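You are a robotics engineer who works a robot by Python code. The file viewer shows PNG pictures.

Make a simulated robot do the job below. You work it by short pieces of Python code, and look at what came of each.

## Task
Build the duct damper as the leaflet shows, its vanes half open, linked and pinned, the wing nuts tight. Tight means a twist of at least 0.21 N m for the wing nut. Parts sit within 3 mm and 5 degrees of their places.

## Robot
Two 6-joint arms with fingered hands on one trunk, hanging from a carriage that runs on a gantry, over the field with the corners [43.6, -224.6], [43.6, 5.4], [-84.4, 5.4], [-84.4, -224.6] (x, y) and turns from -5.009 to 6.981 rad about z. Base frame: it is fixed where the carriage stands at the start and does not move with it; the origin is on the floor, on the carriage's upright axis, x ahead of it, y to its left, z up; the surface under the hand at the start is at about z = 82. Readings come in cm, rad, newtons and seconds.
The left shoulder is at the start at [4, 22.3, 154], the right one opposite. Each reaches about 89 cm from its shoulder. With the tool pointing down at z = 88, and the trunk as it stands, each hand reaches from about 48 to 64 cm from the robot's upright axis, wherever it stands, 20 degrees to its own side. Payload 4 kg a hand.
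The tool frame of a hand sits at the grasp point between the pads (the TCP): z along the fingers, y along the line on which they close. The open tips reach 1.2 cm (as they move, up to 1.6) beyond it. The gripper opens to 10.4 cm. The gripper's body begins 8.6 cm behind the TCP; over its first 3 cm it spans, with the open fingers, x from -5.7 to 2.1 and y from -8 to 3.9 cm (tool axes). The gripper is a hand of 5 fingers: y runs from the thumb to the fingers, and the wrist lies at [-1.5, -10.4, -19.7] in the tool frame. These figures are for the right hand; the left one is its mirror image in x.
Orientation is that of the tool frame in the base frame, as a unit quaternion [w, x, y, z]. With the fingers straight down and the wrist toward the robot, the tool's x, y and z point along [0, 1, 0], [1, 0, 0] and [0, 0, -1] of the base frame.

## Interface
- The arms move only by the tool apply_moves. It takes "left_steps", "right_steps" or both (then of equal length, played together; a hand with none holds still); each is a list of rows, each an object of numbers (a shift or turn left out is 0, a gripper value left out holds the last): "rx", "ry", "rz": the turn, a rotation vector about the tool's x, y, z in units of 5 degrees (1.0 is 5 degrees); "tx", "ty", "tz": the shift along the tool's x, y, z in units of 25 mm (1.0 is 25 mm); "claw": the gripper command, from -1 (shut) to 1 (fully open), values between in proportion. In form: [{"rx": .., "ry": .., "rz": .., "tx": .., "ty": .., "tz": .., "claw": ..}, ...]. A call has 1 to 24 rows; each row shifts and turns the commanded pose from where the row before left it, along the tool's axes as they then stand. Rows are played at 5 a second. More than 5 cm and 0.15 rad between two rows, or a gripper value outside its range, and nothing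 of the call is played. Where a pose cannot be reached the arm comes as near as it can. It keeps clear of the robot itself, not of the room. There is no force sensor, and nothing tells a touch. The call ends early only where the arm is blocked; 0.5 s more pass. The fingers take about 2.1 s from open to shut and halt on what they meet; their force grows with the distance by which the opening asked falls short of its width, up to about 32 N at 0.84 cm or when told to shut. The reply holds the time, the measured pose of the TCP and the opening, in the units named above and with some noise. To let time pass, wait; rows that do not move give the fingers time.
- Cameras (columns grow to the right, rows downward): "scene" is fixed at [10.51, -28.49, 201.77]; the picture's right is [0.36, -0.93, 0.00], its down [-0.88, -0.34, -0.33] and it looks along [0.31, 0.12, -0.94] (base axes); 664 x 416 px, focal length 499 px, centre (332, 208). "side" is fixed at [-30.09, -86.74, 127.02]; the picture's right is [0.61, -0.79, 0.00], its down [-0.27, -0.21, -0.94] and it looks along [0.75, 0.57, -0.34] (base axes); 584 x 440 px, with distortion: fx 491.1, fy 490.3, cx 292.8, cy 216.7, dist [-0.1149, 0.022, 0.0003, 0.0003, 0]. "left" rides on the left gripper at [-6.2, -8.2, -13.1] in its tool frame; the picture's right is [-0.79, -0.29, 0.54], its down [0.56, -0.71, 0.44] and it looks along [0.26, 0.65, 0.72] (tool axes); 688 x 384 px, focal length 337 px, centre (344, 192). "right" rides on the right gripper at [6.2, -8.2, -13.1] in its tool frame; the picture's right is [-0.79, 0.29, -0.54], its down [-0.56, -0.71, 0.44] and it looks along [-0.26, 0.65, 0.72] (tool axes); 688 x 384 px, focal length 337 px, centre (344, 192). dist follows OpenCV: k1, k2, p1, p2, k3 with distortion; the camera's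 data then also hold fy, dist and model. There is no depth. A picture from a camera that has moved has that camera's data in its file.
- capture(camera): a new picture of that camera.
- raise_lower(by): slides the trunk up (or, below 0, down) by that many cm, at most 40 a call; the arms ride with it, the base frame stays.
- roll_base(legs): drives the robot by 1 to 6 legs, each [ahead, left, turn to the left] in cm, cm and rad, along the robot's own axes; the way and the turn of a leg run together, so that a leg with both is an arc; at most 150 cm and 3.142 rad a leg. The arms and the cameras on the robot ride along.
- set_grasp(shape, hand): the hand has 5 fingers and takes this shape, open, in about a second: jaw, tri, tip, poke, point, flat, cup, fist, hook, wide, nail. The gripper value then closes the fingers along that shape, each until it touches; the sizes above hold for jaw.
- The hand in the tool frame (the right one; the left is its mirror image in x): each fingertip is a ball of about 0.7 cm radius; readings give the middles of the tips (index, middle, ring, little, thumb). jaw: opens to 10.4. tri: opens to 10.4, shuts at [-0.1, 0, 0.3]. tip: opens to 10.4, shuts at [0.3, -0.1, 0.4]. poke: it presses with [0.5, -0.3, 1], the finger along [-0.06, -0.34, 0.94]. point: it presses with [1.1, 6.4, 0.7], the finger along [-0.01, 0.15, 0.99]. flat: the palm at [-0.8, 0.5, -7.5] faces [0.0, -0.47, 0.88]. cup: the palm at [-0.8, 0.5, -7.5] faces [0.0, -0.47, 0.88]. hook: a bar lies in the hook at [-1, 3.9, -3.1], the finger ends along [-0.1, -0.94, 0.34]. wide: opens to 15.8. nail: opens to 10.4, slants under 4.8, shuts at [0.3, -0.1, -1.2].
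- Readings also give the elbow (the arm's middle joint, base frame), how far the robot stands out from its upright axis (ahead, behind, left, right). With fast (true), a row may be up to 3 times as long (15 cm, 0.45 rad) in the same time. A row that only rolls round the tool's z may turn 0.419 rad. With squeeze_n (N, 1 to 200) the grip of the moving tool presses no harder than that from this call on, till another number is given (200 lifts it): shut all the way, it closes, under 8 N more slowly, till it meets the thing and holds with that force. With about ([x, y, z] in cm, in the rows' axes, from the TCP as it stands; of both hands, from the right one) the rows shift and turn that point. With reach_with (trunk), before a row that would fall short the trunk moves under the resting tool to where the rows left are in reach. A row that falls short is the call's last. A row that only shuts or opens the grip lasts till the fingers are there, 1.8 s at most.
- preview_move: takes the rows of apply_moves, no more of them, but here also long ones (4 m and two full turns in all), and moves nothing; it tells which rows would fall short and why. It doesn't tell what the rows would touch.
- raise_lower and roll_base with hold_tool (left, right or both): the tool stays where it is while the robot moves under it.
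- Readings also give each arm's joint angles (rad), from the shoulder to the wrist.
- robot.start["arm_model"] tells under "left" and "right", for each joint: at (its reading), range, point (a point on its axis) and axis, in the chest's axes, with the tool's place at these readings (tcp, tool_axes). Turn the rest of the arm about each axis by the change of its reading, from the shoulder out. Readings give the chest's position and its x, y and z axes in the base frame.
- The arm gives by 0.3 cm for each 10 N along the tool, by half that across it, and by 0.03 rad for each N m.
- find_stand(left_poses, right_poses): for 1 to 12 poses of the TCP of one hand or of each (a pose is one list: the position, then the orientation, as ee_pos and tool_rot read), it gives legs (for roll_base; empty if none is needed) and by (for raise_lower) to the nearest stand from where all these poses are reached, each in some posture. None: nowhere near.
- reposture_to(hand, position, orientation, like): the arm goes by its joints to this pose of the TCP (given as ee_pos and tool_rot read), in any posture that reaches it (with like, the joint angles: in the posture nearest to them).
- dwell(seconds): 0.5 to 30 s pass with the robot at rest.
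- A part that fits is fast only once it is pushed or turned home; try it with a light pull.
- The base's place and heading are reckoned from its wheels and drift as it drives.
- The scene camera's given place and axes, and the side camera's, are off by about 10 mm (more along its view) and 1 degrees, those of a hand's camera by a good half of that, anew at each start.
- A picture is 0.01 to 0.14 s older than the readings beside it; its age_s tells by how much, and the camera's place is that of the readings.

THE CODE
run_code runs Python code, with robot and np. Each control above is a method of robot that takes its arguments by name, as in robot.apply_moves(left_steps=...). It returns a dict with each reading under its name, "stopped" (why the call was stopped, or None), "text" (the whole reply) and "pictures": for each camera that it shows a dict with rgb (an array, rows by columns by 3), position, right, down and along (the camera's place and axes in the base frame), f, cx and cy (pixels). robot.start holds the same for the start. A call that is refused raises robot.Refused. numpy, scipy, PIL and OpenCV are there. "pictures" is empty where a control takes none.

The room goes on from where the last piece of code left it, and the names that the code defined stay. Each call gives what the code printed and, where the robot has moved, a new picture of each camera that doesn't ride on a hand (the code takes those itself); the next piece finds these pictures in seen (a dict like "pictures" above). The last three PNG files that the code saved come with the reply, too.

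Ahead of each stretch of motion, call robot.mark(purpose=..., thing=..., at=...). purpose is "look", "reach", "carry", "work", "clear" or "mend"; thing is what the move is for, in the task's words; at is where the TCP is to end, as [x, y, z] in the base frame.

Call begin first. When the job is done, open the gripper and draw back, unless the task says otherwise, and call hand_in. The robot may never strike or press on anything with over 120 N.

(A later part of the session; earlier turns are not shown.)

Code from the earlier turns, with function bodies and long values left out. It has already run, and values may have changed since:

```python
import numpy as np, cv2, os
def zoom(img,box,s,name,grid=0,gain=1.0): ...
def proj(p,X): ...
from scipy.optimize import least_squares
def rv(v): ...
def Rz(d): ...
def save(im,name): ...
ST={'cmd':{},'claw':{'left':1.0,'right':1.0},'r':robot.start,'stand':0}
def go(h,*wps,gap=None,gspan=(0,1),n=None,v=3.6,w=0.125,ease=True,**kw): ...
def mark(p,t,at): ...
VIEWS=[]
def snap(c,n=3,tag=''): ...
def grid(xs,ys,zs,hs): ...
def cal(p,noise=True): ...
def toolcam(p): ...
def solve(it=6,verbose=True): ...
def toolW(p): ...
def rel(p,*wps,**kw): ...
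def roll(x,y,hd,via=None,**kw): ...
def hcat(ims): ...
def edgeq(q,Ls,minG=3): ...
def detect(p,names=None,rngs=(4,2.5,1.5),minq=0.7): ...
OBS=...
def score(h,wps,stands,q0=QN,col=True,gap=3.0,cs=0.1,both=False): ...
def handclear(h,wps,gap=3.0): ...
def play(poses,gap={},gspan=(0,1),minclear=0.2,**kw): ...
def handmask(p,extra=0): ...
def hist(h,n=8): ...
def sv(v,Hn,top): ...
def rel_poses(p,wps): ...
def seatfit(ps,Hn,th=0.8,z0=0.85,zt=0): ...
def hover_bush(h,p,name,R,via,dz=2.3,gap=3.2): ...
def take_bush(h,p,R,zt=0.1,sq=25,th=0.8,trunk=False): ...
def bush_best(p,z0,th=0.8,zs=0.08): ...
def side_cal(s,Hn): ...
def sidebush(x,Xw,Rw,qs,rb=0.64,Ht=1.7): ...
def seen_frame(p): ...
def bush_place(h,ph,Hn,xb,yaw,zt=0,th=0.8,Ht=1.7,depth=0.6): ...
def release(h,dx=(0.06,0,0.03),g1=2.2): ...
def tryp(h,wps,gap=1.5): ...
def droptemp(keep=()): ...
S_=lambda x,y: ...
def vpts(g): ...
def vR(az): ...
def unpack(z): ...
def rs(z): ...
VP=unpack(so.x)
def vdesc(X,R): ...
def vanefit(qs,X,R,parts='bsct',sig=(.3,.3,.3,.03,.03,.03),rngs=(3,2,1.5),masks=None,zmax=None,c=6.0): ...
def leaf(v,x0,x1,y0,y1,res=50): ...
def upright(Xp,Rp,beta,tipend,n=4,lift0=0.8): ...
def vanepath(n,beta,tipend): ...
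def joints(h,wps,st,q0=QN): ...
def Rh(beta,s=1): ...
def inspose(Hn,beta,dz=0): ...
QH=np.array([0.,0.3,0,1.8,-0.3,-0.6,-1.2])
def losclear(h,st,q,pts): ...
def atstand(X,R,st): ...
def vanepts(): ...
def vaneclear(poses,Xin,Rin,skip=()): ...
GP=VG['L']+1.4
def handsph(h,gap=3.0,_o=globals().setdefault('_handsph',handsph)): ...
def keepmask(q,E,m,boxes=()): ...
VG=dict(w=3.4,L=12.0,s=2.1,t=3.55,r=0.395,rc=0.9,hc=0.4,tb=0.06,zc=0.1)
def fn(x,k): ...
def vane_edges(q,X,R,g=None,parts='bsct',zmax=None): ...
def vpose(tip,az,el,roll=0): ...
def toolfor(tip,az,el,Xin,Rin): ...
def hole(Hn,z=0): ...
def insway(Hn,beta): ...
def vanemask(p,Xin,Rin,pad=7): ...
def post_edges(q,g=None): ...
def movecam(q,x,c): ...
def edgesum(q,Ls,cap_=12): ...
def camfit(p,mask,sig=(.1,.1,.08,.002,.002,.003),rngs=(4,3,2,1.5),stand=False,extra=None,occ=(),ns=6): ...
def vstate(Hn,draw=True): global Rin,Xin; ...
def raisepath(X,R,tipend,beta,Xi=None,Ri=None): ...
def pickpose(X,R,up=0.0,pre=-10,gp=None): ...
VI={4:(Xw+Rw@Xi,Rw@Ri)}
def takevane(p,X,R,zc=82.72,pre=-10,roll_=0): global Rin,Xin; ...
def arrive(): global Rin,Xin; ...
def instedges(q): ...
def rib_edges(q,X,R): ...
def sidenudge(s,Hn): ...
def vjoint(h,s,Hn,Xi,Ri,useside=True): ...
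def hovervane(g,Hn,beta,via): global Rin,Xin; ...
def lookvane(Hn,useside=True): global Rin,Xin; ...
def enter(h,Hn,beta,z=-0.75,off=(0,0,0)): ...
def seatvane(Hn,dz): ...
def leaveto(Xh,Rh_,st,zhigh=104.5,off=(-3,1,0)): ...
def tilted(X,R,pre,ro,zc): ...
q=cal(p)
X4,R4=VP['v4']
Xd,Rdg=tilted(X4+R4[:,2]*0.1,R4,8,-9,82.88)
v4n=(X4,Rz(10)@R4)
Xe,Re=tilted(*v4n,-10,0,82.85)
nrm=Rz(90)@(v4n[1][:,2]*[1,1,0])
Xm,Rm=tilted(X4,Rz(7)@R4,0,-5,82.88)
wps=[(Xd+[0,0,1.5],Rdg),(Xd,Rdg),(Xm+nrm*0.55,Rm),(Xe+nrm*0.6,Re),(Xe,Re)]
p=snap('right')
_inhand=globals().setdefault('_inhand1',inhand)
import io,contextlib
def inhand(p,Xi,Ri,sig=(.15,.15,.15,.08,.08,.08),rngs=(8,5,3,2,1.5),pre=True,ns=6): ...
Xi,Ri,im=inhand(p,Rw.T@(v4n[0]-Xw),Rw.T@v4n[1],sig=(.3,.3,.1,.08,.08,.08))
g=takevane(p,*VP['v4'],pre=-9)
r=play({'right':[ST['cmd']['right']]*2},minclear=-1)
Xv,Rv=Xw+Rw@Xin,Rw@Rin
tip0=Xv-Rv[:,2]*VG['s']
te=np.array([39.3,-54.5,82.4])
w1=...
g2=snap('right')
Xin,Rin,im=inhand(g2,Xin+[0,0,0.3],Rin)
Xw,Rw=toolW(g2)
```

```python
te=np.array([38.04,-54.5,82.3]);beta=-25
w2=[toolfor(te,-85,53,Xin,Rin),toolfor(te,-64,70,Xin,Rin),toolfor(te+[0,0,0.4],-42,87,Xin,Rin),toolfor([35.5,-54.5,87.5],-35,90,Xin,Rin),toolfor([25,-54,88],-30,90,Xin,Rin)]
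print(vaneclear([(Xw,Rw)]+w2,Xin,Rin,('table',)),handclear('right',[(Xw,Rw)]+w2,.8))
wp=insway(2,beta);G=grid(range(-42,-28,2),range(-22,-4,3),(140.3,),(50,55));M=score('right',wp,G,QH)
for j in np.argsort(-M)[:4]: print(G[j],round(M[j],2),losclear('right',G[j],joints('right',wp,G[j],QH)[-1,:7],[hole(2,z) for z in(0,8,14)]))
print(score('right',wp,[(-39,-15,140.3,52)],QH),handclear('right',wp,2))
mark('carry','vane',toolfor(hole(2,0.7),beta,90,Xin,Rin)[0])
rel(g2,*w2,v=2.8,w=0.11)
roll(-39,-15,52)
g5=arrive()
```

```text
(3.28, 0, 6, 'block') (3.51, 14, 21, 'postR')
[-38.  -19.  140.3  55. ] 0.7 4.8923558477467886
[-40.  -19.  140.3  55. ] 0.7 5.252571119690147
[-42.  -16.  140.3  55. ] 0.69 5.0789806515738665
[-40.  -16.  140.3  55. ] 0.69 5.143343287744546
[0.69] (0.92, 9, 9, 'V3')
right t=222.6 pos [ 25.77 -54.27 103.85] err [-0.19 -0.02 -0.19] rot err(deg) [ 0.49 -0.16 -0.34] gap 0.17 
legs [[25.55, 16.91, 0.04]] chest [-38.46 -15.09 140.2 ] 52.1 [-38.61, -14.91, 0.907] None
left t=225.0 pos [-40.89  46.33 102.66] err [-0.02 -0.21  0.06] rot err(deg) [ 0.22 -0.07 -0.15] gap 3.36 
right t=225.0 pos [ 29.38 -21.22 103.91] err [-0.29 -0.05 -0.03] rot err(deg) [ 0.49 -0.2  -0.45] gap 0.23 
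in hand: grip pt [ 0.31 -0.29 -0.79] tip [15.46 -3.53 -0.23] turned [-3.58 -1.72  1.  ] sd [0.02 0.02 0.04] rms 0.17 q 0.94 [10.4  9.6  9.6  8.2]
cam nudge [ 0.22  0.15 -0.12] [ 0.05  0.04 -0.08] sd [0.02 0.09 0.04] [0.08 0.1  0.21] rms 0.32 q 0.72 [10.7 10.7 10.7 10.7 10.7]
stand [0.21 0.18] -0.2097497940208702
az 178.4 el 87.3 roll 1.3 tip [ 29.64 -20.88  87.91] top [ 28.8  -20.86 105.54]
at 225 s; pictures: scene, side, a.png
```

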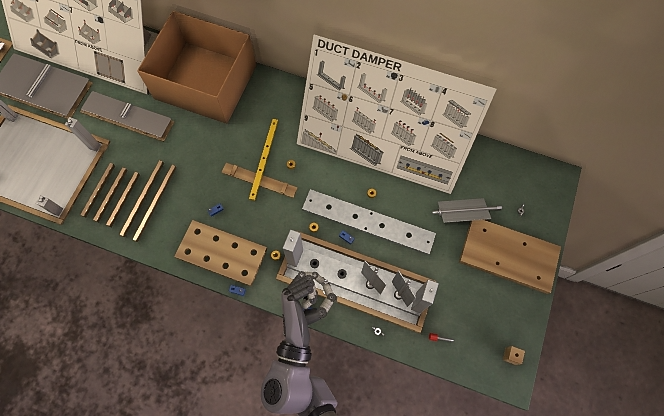

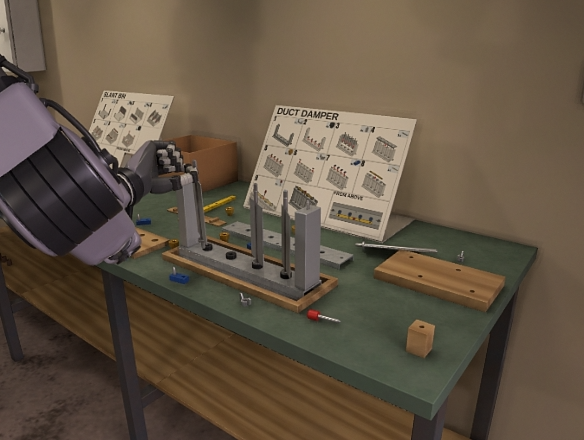

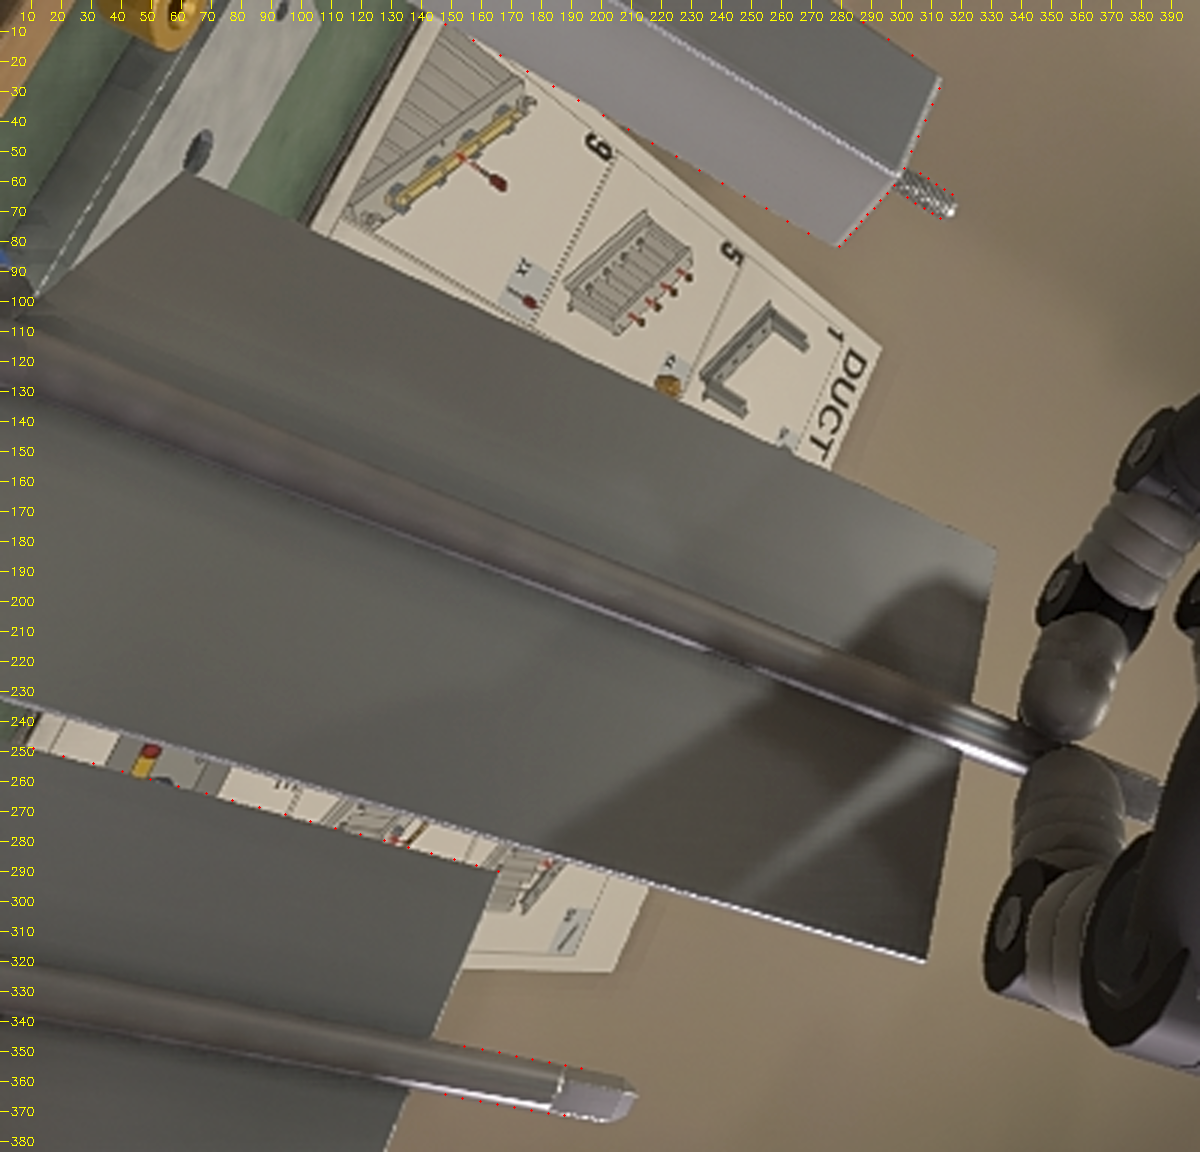

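```python
h1=hovervane(g5,2,beta,[-3.5,1.2,0])
```

```text
(0.83, 7, 0, 'V3')
right t=227.2 pos [ 36.07 -22.68 101.8 ] err [-0.06  0.11 -0.1 ] rot err(deg) [ 0.25 -0.14 -0.69] gap 0.22 
in hand: grip pt [ 0.32 -0.32 -0.86] tip [15.45 -3.61 -0.21] turned [ 0.97 -0.55 -0.17] sd [0.02 0.03 0.05] rms 0.26 q 0.81 [9.6]
cam nudge [-0.    0.06  0.12] [-0.18 -0.1  -0.1 ] sd [0.03 0.05 0.03] [0.07 0.1  0.15] rms 0.31 q 0.76 [9.2 8.8 8.8 8.8]
side nudge [-0.07  0.05]
joint: tip-hole [ 0.12 -0.21  0.9 ] axis [-0.01  0.01  1.  ] blade az 62.7 tool nudge [ 0.09 -0.01  0.  ] turn [-0.11 -0.19  0.07] q [0.81, 0.55]
at 227 s; pictures: scene, side, c.png, b.png, a.png
```

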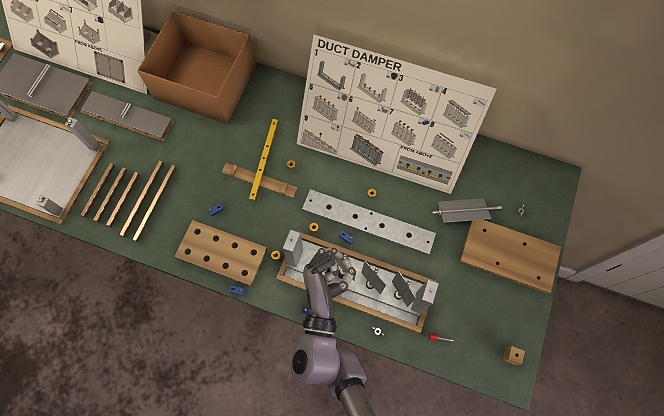

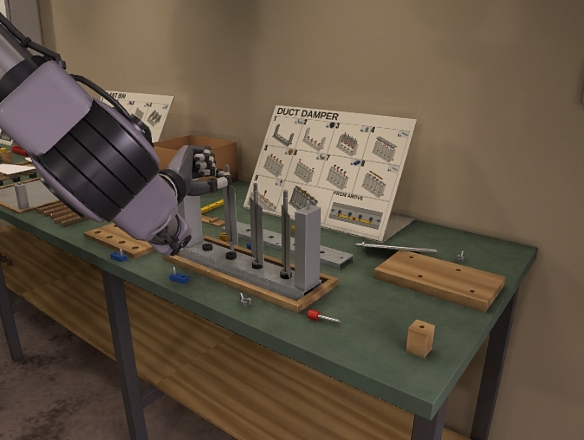

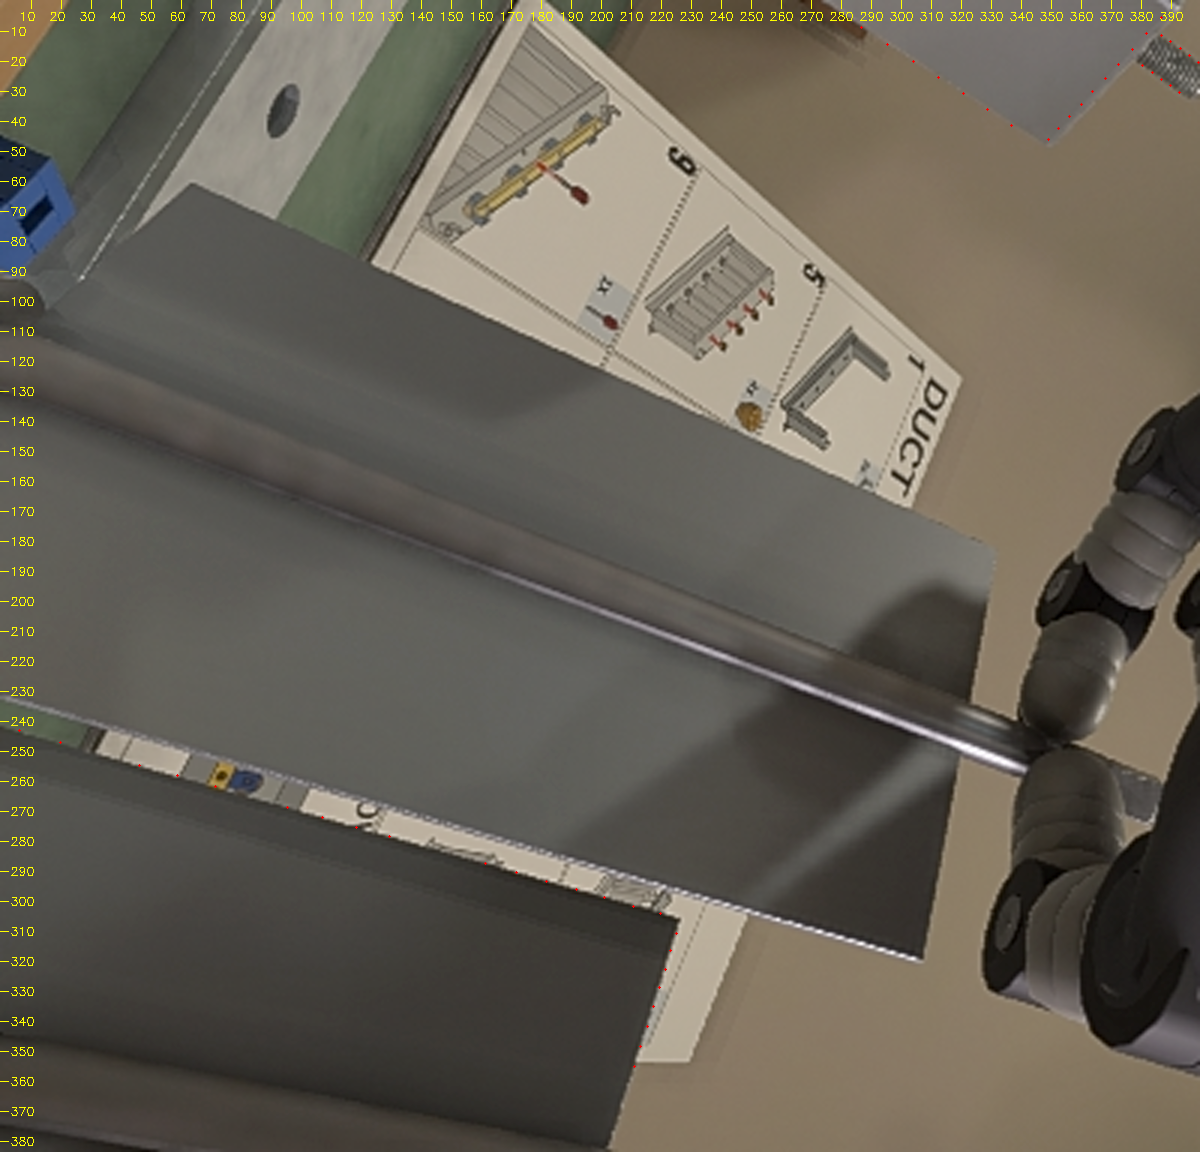

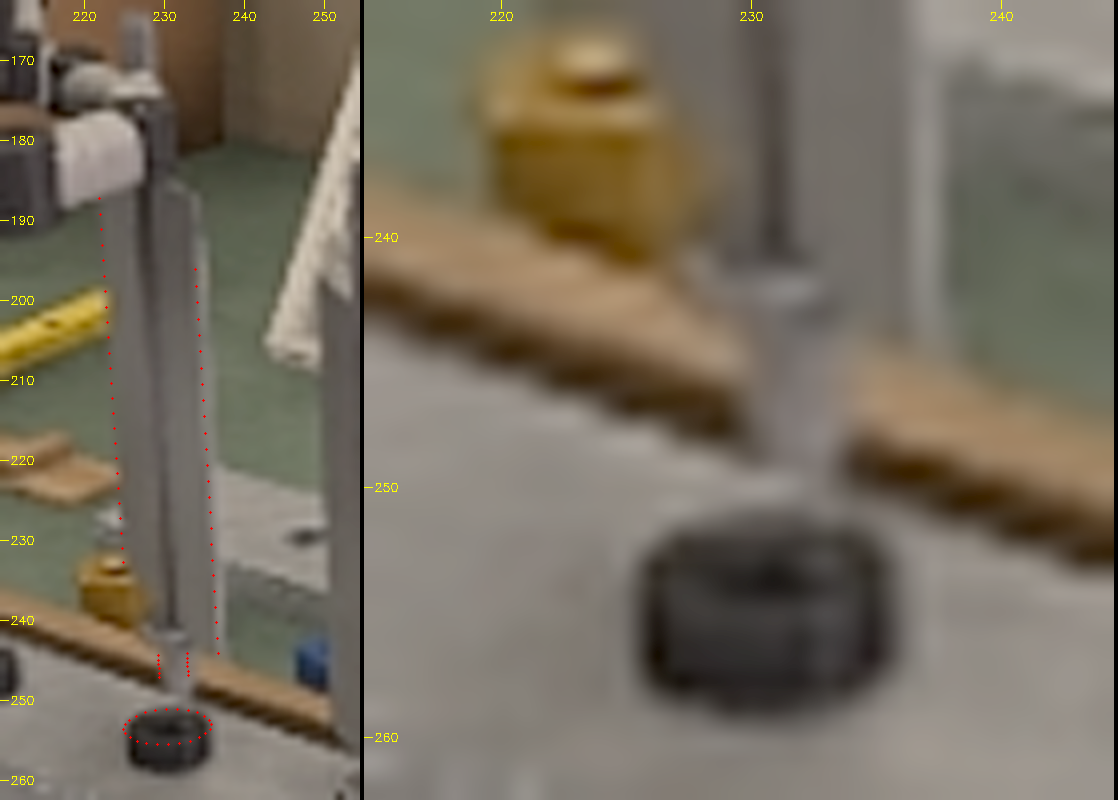

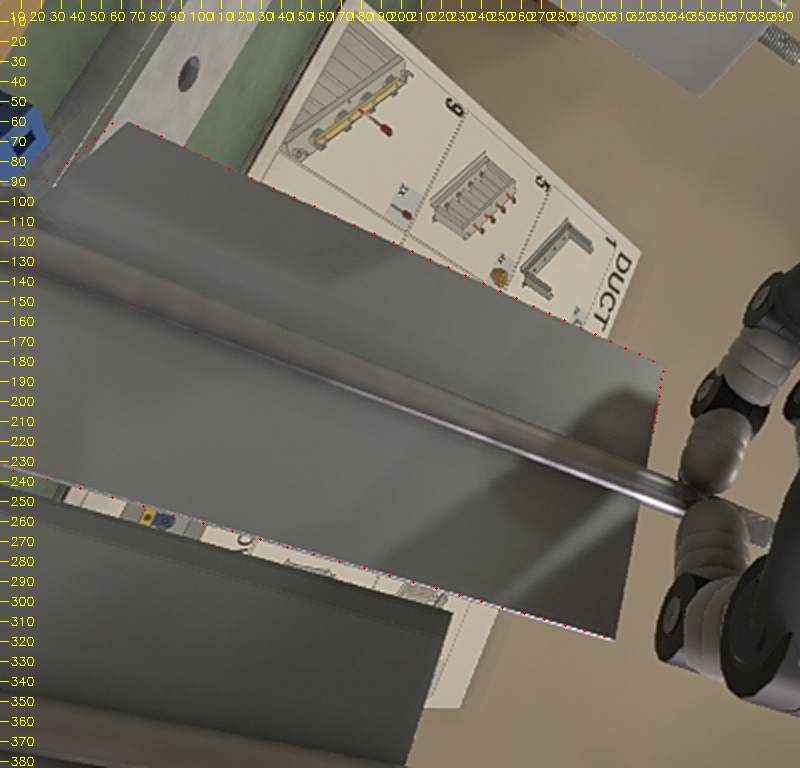

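```python
tc=toolcam(h1);C=Xin+Rin[:,2]*GP
def bycorners(p,Xi,Ri,pts):
    tc=toolcam(p);C=Xi+Ri[:,2]*GP
    def pose(x): R2=rv(x[3:6])@Ri;return C+x[:3]-R2[:,2]*GP,R2
    cs=np.array([[sx*3.41,0,z] for sx in(1,-1) for z in(0,12)]);uv=proj(tc,cs@Ri.T+Xi);idx=[np.linalg.norm(uv-p_,axis=1).argmin() for p_ in pts]
    def f(x): X,R=pose(x);return np.r_[(proj(tc,cs[idx]@R.T+X)-pts).ravel(),x/np.array([.2,.2,.2,.05,.05,.05])*0.5]
    return pose(least_squares(f,np.zeros(6)).x)
Xi,Ri=bycorners(h1,Xin,Rin,np.array([(63.5,60.3),(331.5,182),(307.5,319.5)]))
Xi,Ri,im=inhand(h1,Xi,Ri,pre=False,rngs=(2,1.5));s=[v for v in VIEWS if v['cam']=='side'][-1]
Xin,Rin,d=vjoint(h1,s,2,Xi,Ri)
```

```text
in hand: grip pt [ 0.33 -0.31 -0.8 ] tip [15.49 -3.41  0.12] turned [ 0.8  -0.4   0.23] sd [0.02 0.03 0.05] rms 0.23 q 0.81 [9.9]
joint: tip-hole [ 0.3  -0.15  0.9 ] axis [-0.03  0.01  1.  ] blade az 63.7 tool nudge [-0.07  0.01 -0.  ] turn [ 0.13 -0.06  0.06] q [0.82, 0.61]
at 227 s; pictures: b.png, a.png
```

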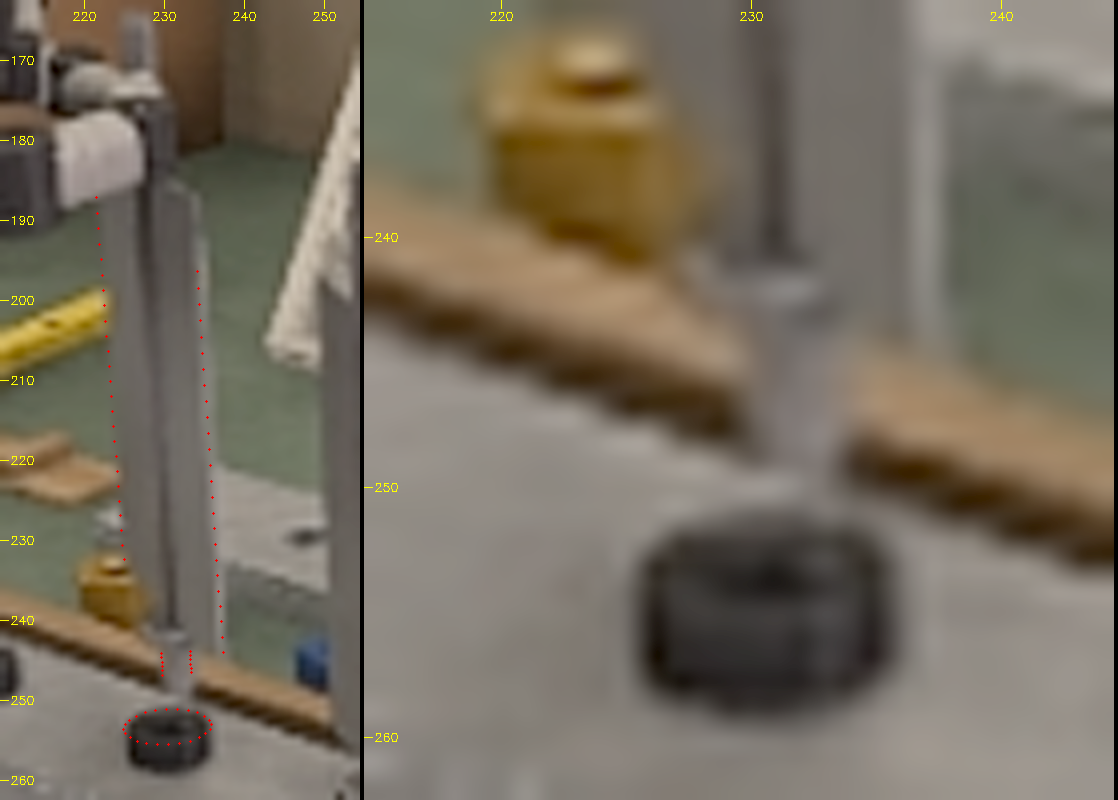

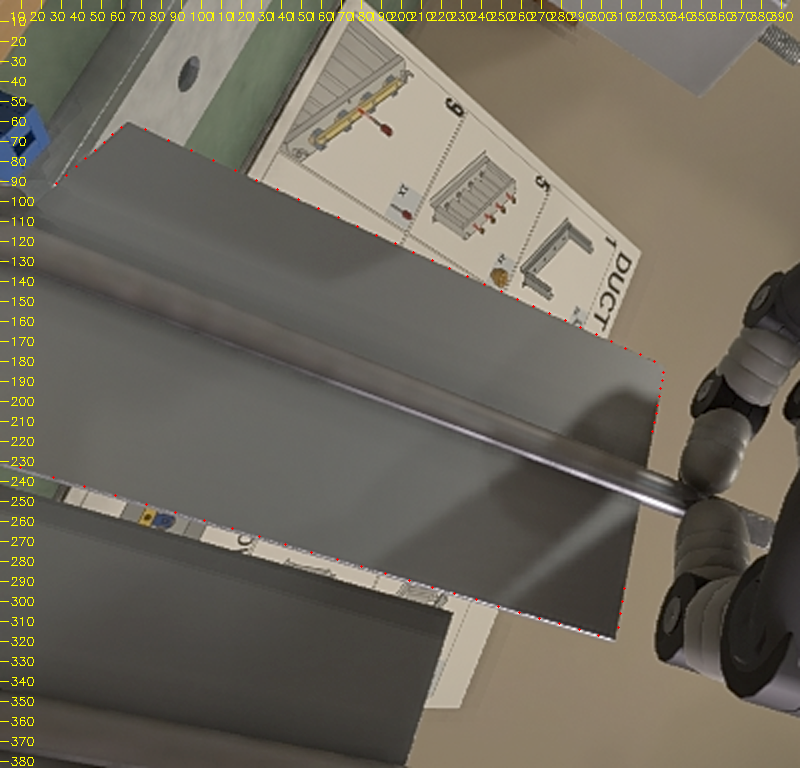

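```python
def enter2(d,dz):
    X,R=ST['cmd']['right'];go('right',X-[d[0],d[1],0.35],v=0.5,n=3,quiet=True,minclear=-1);go('right',X-[d[0],d[1],dz],v=0.45,n=4,minclear=-1)
enter2(d,1.5)
h2=lookvane(2);print(h2['tips'][[0,4]])
```

```text
right t=229.3 pos [ 35.82 -22.43 100.54] err [-0.01  0.21  0.14] rot err(deg) [ 0.29 -0.32 -0.63] gap 0.12 
in hand: grip pt [ 0.07 -0.4  -1.21] tip [15.12 -4.06 -0.76] turned [ 6.28  0.41 -1.9 ] sd [0.02 0.02 0.04] rms 0.26 q 0.76 [9.6]
cam nudge [ 0.06 -0.05  0.11] [-0.18 -0.13 -0.22] sd [0.02 0.05 0.03] [0.06 0.08 0.15] rms 0.34 q 0.75 [9.5 9.5 9.3 8.1]
joint: tip-hole [-1.24 -0.22 -0.15] axis [0.02 0.03 1.  ] blade az 57.0 tool nudge [-0.29  0.02 -0.  ] turn [ 0.55 -0.21  0.  ] q [0.79, 0.4]
[[ 0.55  0.48 -1.22]
 [-0.1  -1.08 -1.3 ]]
at 229 s; pictures: scene, side, c.png, b.png, a.png
```

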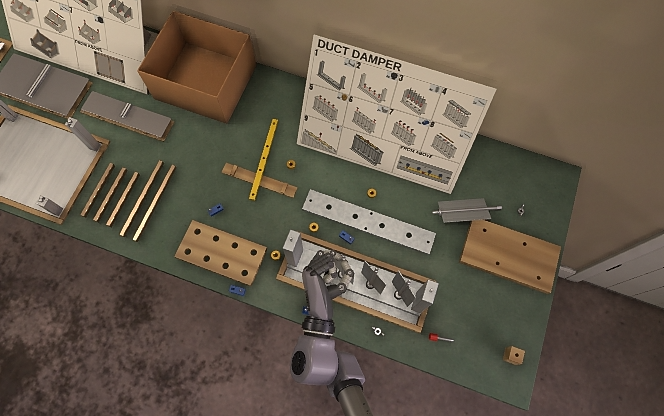

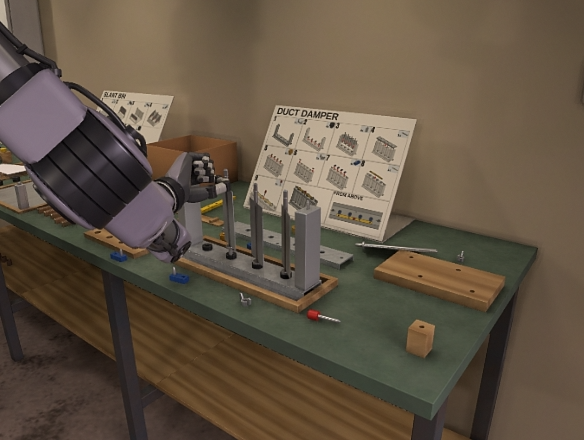

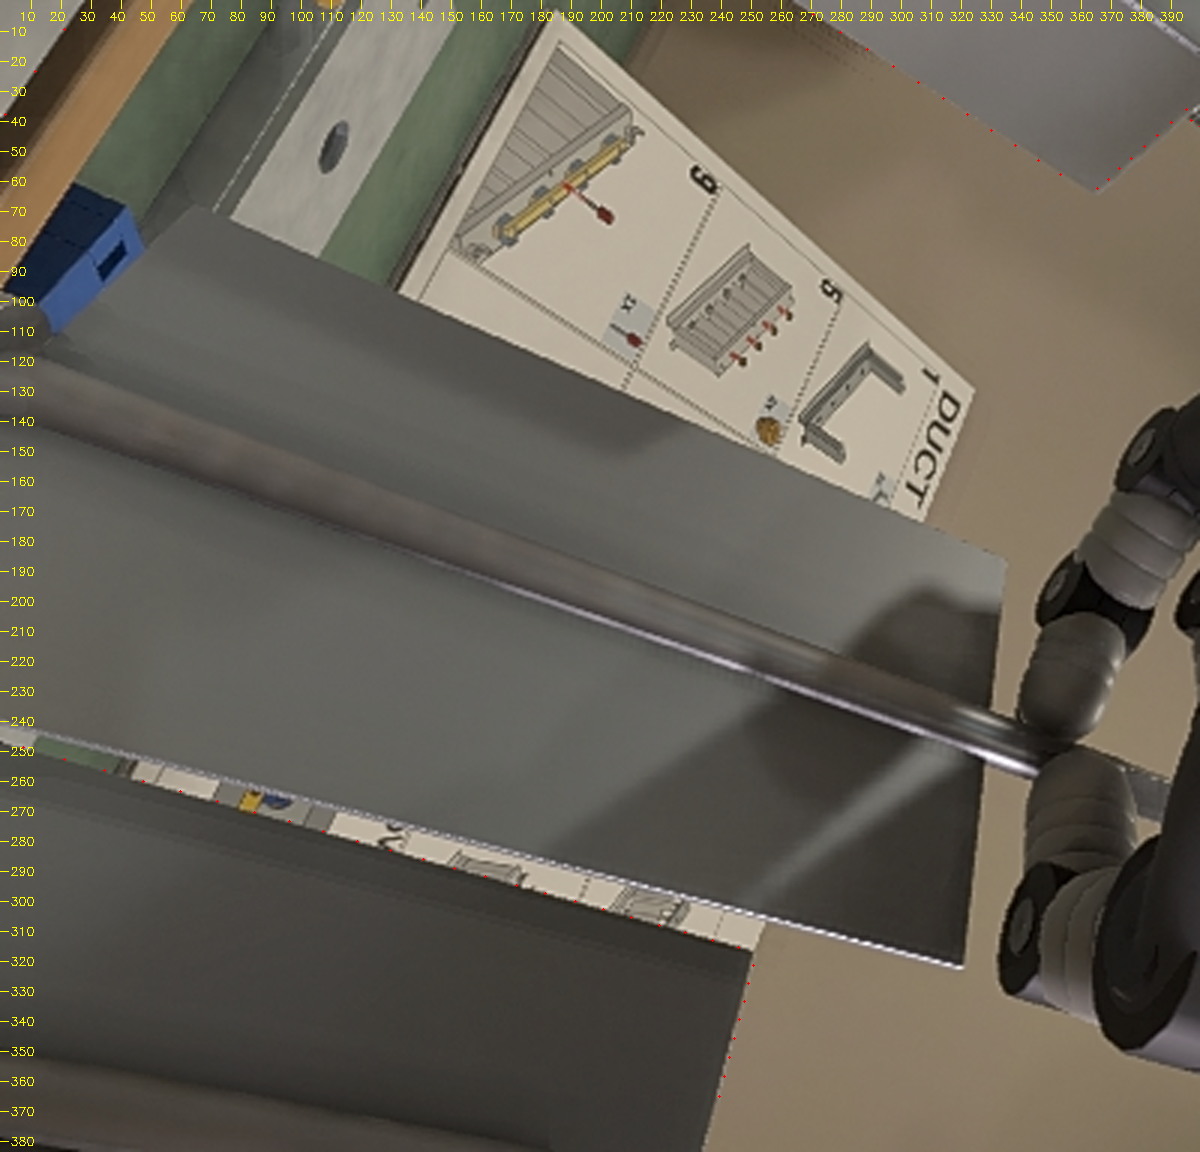

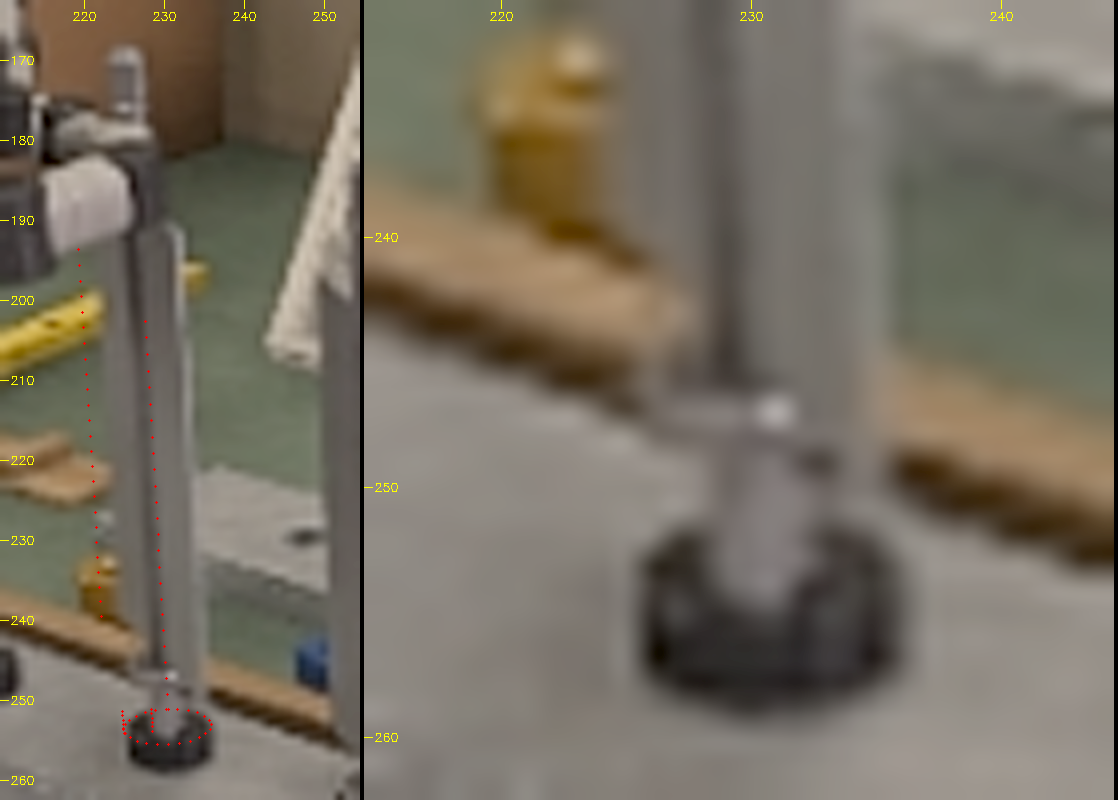

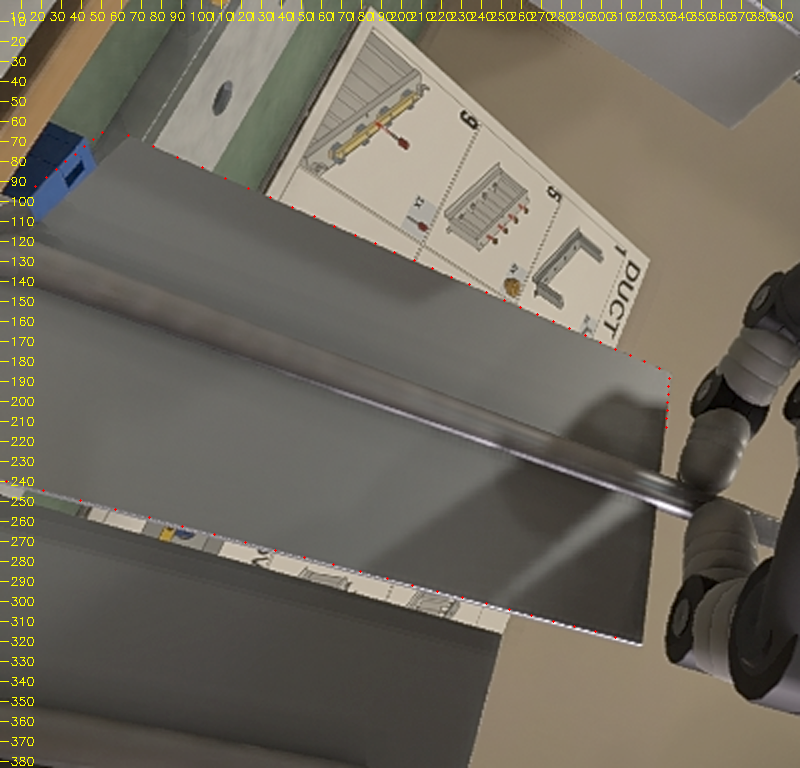

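```python
Xi,Ri=bycorners(h2,Xin,Rin,np.array([(64.5,66.8),(335,186.5),(321.3,322.5)]))
Xi,Ri,im=inhand(h2,Xi,Ri,pre=False,rngs=(2,1.5));s=[v for v in VIEWS if v['cam']=='side'][-1]
Xin,Rin,d=vjoint(h2,s,2,Xi,Ri);hist('right',3)
save(hcat([zoom(h2['rgb'],(0,50,90,140),8,None,10,1.6)]),'c.png')
```

```text
in hand: grip pt [ 0.02 -0.34 -1.11] tip [15.08 -3.98 -0.59] turned [ 0.25  1.6  -1.64] sd [0.02 0.03 0.05] rms 0.20 q 0.84 [9.5]
joint: tip-hole [-0.36 -0.26 -0.09] axis [0.01 0.03 1.  ] blade az 59.1 tool nudge [ 0.24 -0.02  0.  ] turn [-0.54  0.02  0.01] q [0.85, 0.55]
133 225.0 cmd [ 29.67 -21.17 103.94] fit-cmd [-0.19 -0.06 -0.17] [ 0.51 -0.25 -0.55] read-cmd [-0.29 -0.05 -0.03] cam-cmd [-0.19 -0.06 -0.04] 0 [ 0.48 -0.3  -1.23]
134 227.2 cmd [ 36.13 -22.79 101.9 ] fit-cmd [-0.18 -0.06  0.06] [ 0.03 -0.25 -0.67] read-cmd [-0.06  0.11 -0.1 ] cam-cmd [-0.16 -0.11 -0.08] 0 [ 0.48 -0.3  -1.23]
136 229.3 cmd [ 35.83 -22.64 100.4 ] fit-cmd [-0.07 -0.02  0.27] [ 0.11 -0.36 -0.73] read-cmd [-0.01  0.21  0.14] cam-cmd [-0.12  0.06  0.13] 0 [ 0.48 -0.3  -1.08]
at 229 s; pictures: b.png, a.png, c.png
```

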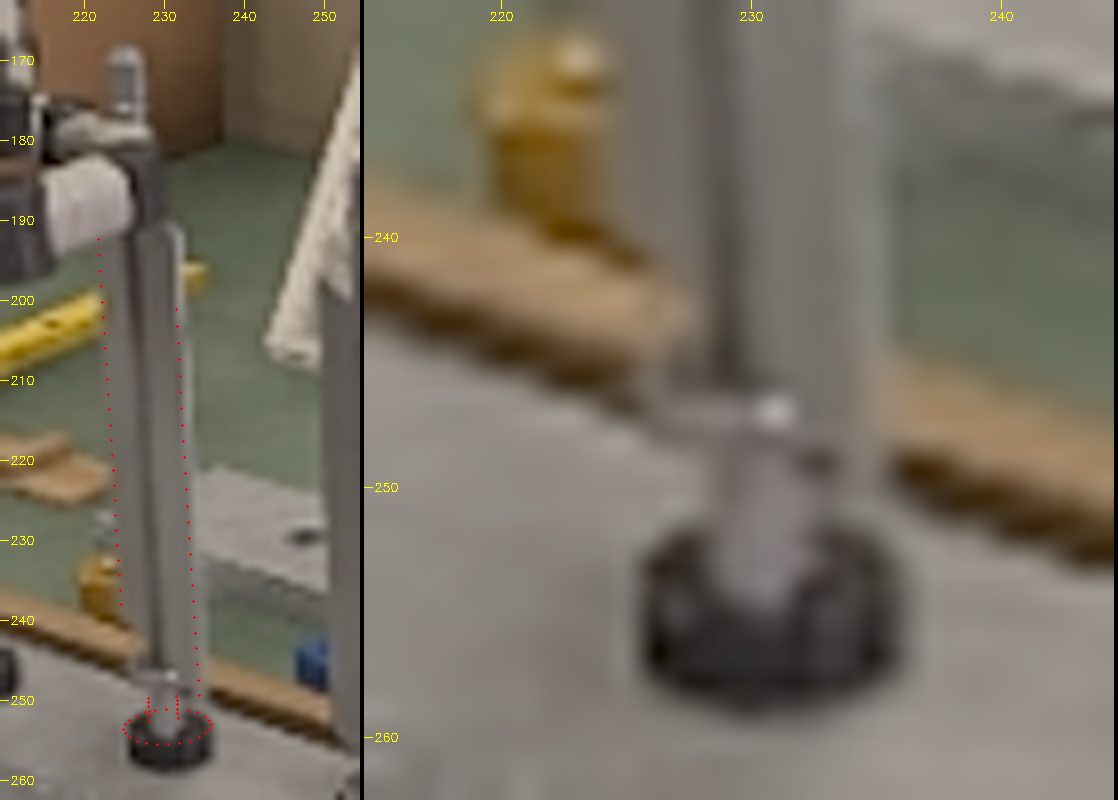

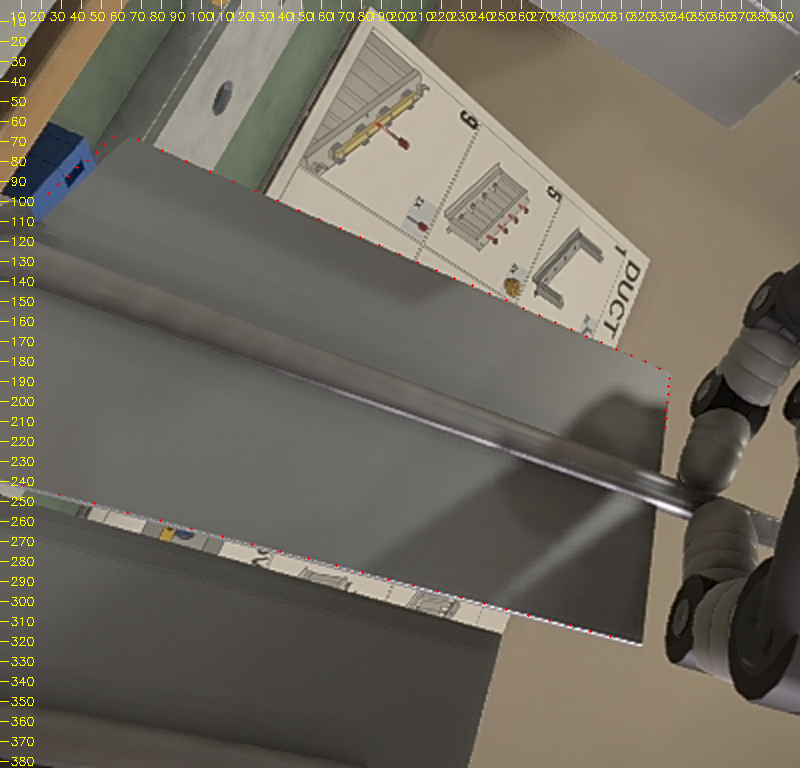

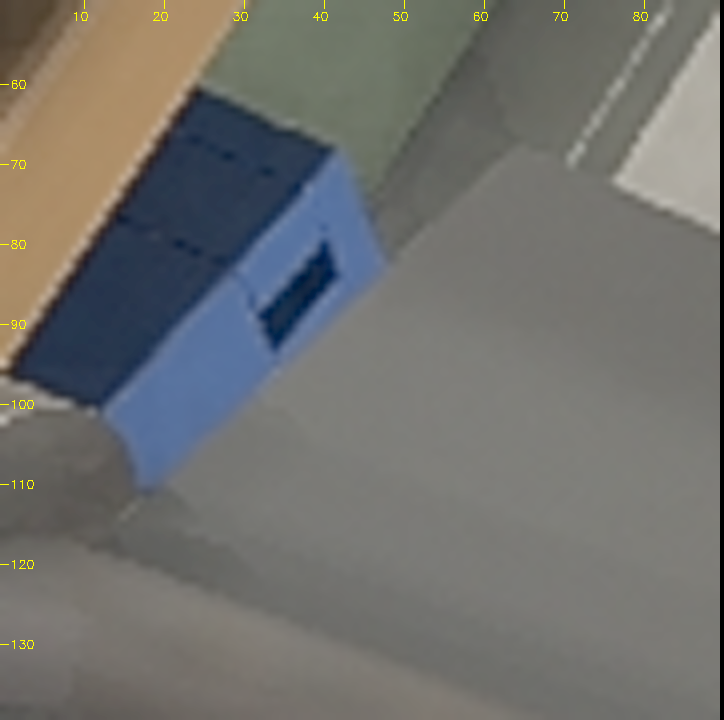

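```python
X,R=ST['cmd']['right'];mark('mend','vane',X+[0.15,0.1,0.4])
go('right',X+[0.15,0.1,0.4],v=0.3,n=3,minclear=-1)
def lookvane(Hn,useside=True):
    global Xin,Rin
    h=snap('right',2);s=snap('side',3);Xin,Rin,im=inhand(h,Xin,Rin,rngs=(4,3,2,1.5));im2=camfit(h,handmask(h)|vanemask(h,Xin,Rin),sig=(.12,.12,.08,.002,.002,.003),ns=4,extra=instedges,occ=[np.array(OBS['V%d'%k])+[1,-1,1,-1,0,-1] for k in VI]);save(im2,'c.png')
    Xin,Rin,d=vjoint(h,s,Hn,Xin,Rin,useside);h['d']=d;return h
Xin=Xin+Rin[:,2]*0;h3=lookvane(2);print(h3['tips'][[0,4]])
```

```text
right t=230.3 pos [ 35.72 -22.59 100.66] err [-0.26 -0.05 -0.14] rot err(deg) [ 0.25 -0.14 -0.69] gap 0.12 
in hand: grip pt [-0.   -0.2  -0.81] tip [15.1  -3.64 -0.09] turned [-1.91 -0.22  0.66] sd [0.02 0.03 0.05] rms 0.24 q 0.84 [10.2  9.2  9.1  7.7]
cam nudge [-0.08 -0.11  0.03] [-0.24 -0.1  -0.25] sd [0.03 0.05 0.03] [0.06 0.1  0.14] rms 0.34 q 0.75 [9.3 9.3 9.2 6. ]
joint: tip-hole [-0.16 -0.13  0.08] axis [-0.    0.02  1.  ] blade az 60.8 tool nudge [ 0.04 -0.    0.  ] turn [-0.05 -0.09  0.05] q [0.85, 0.63]
[[ 0.55  0.48 -1.22]
 [-0.1  -1.08 -1.3 ]]
at 230 s; pictures: scene, side, c.png, b.png, a.png
```

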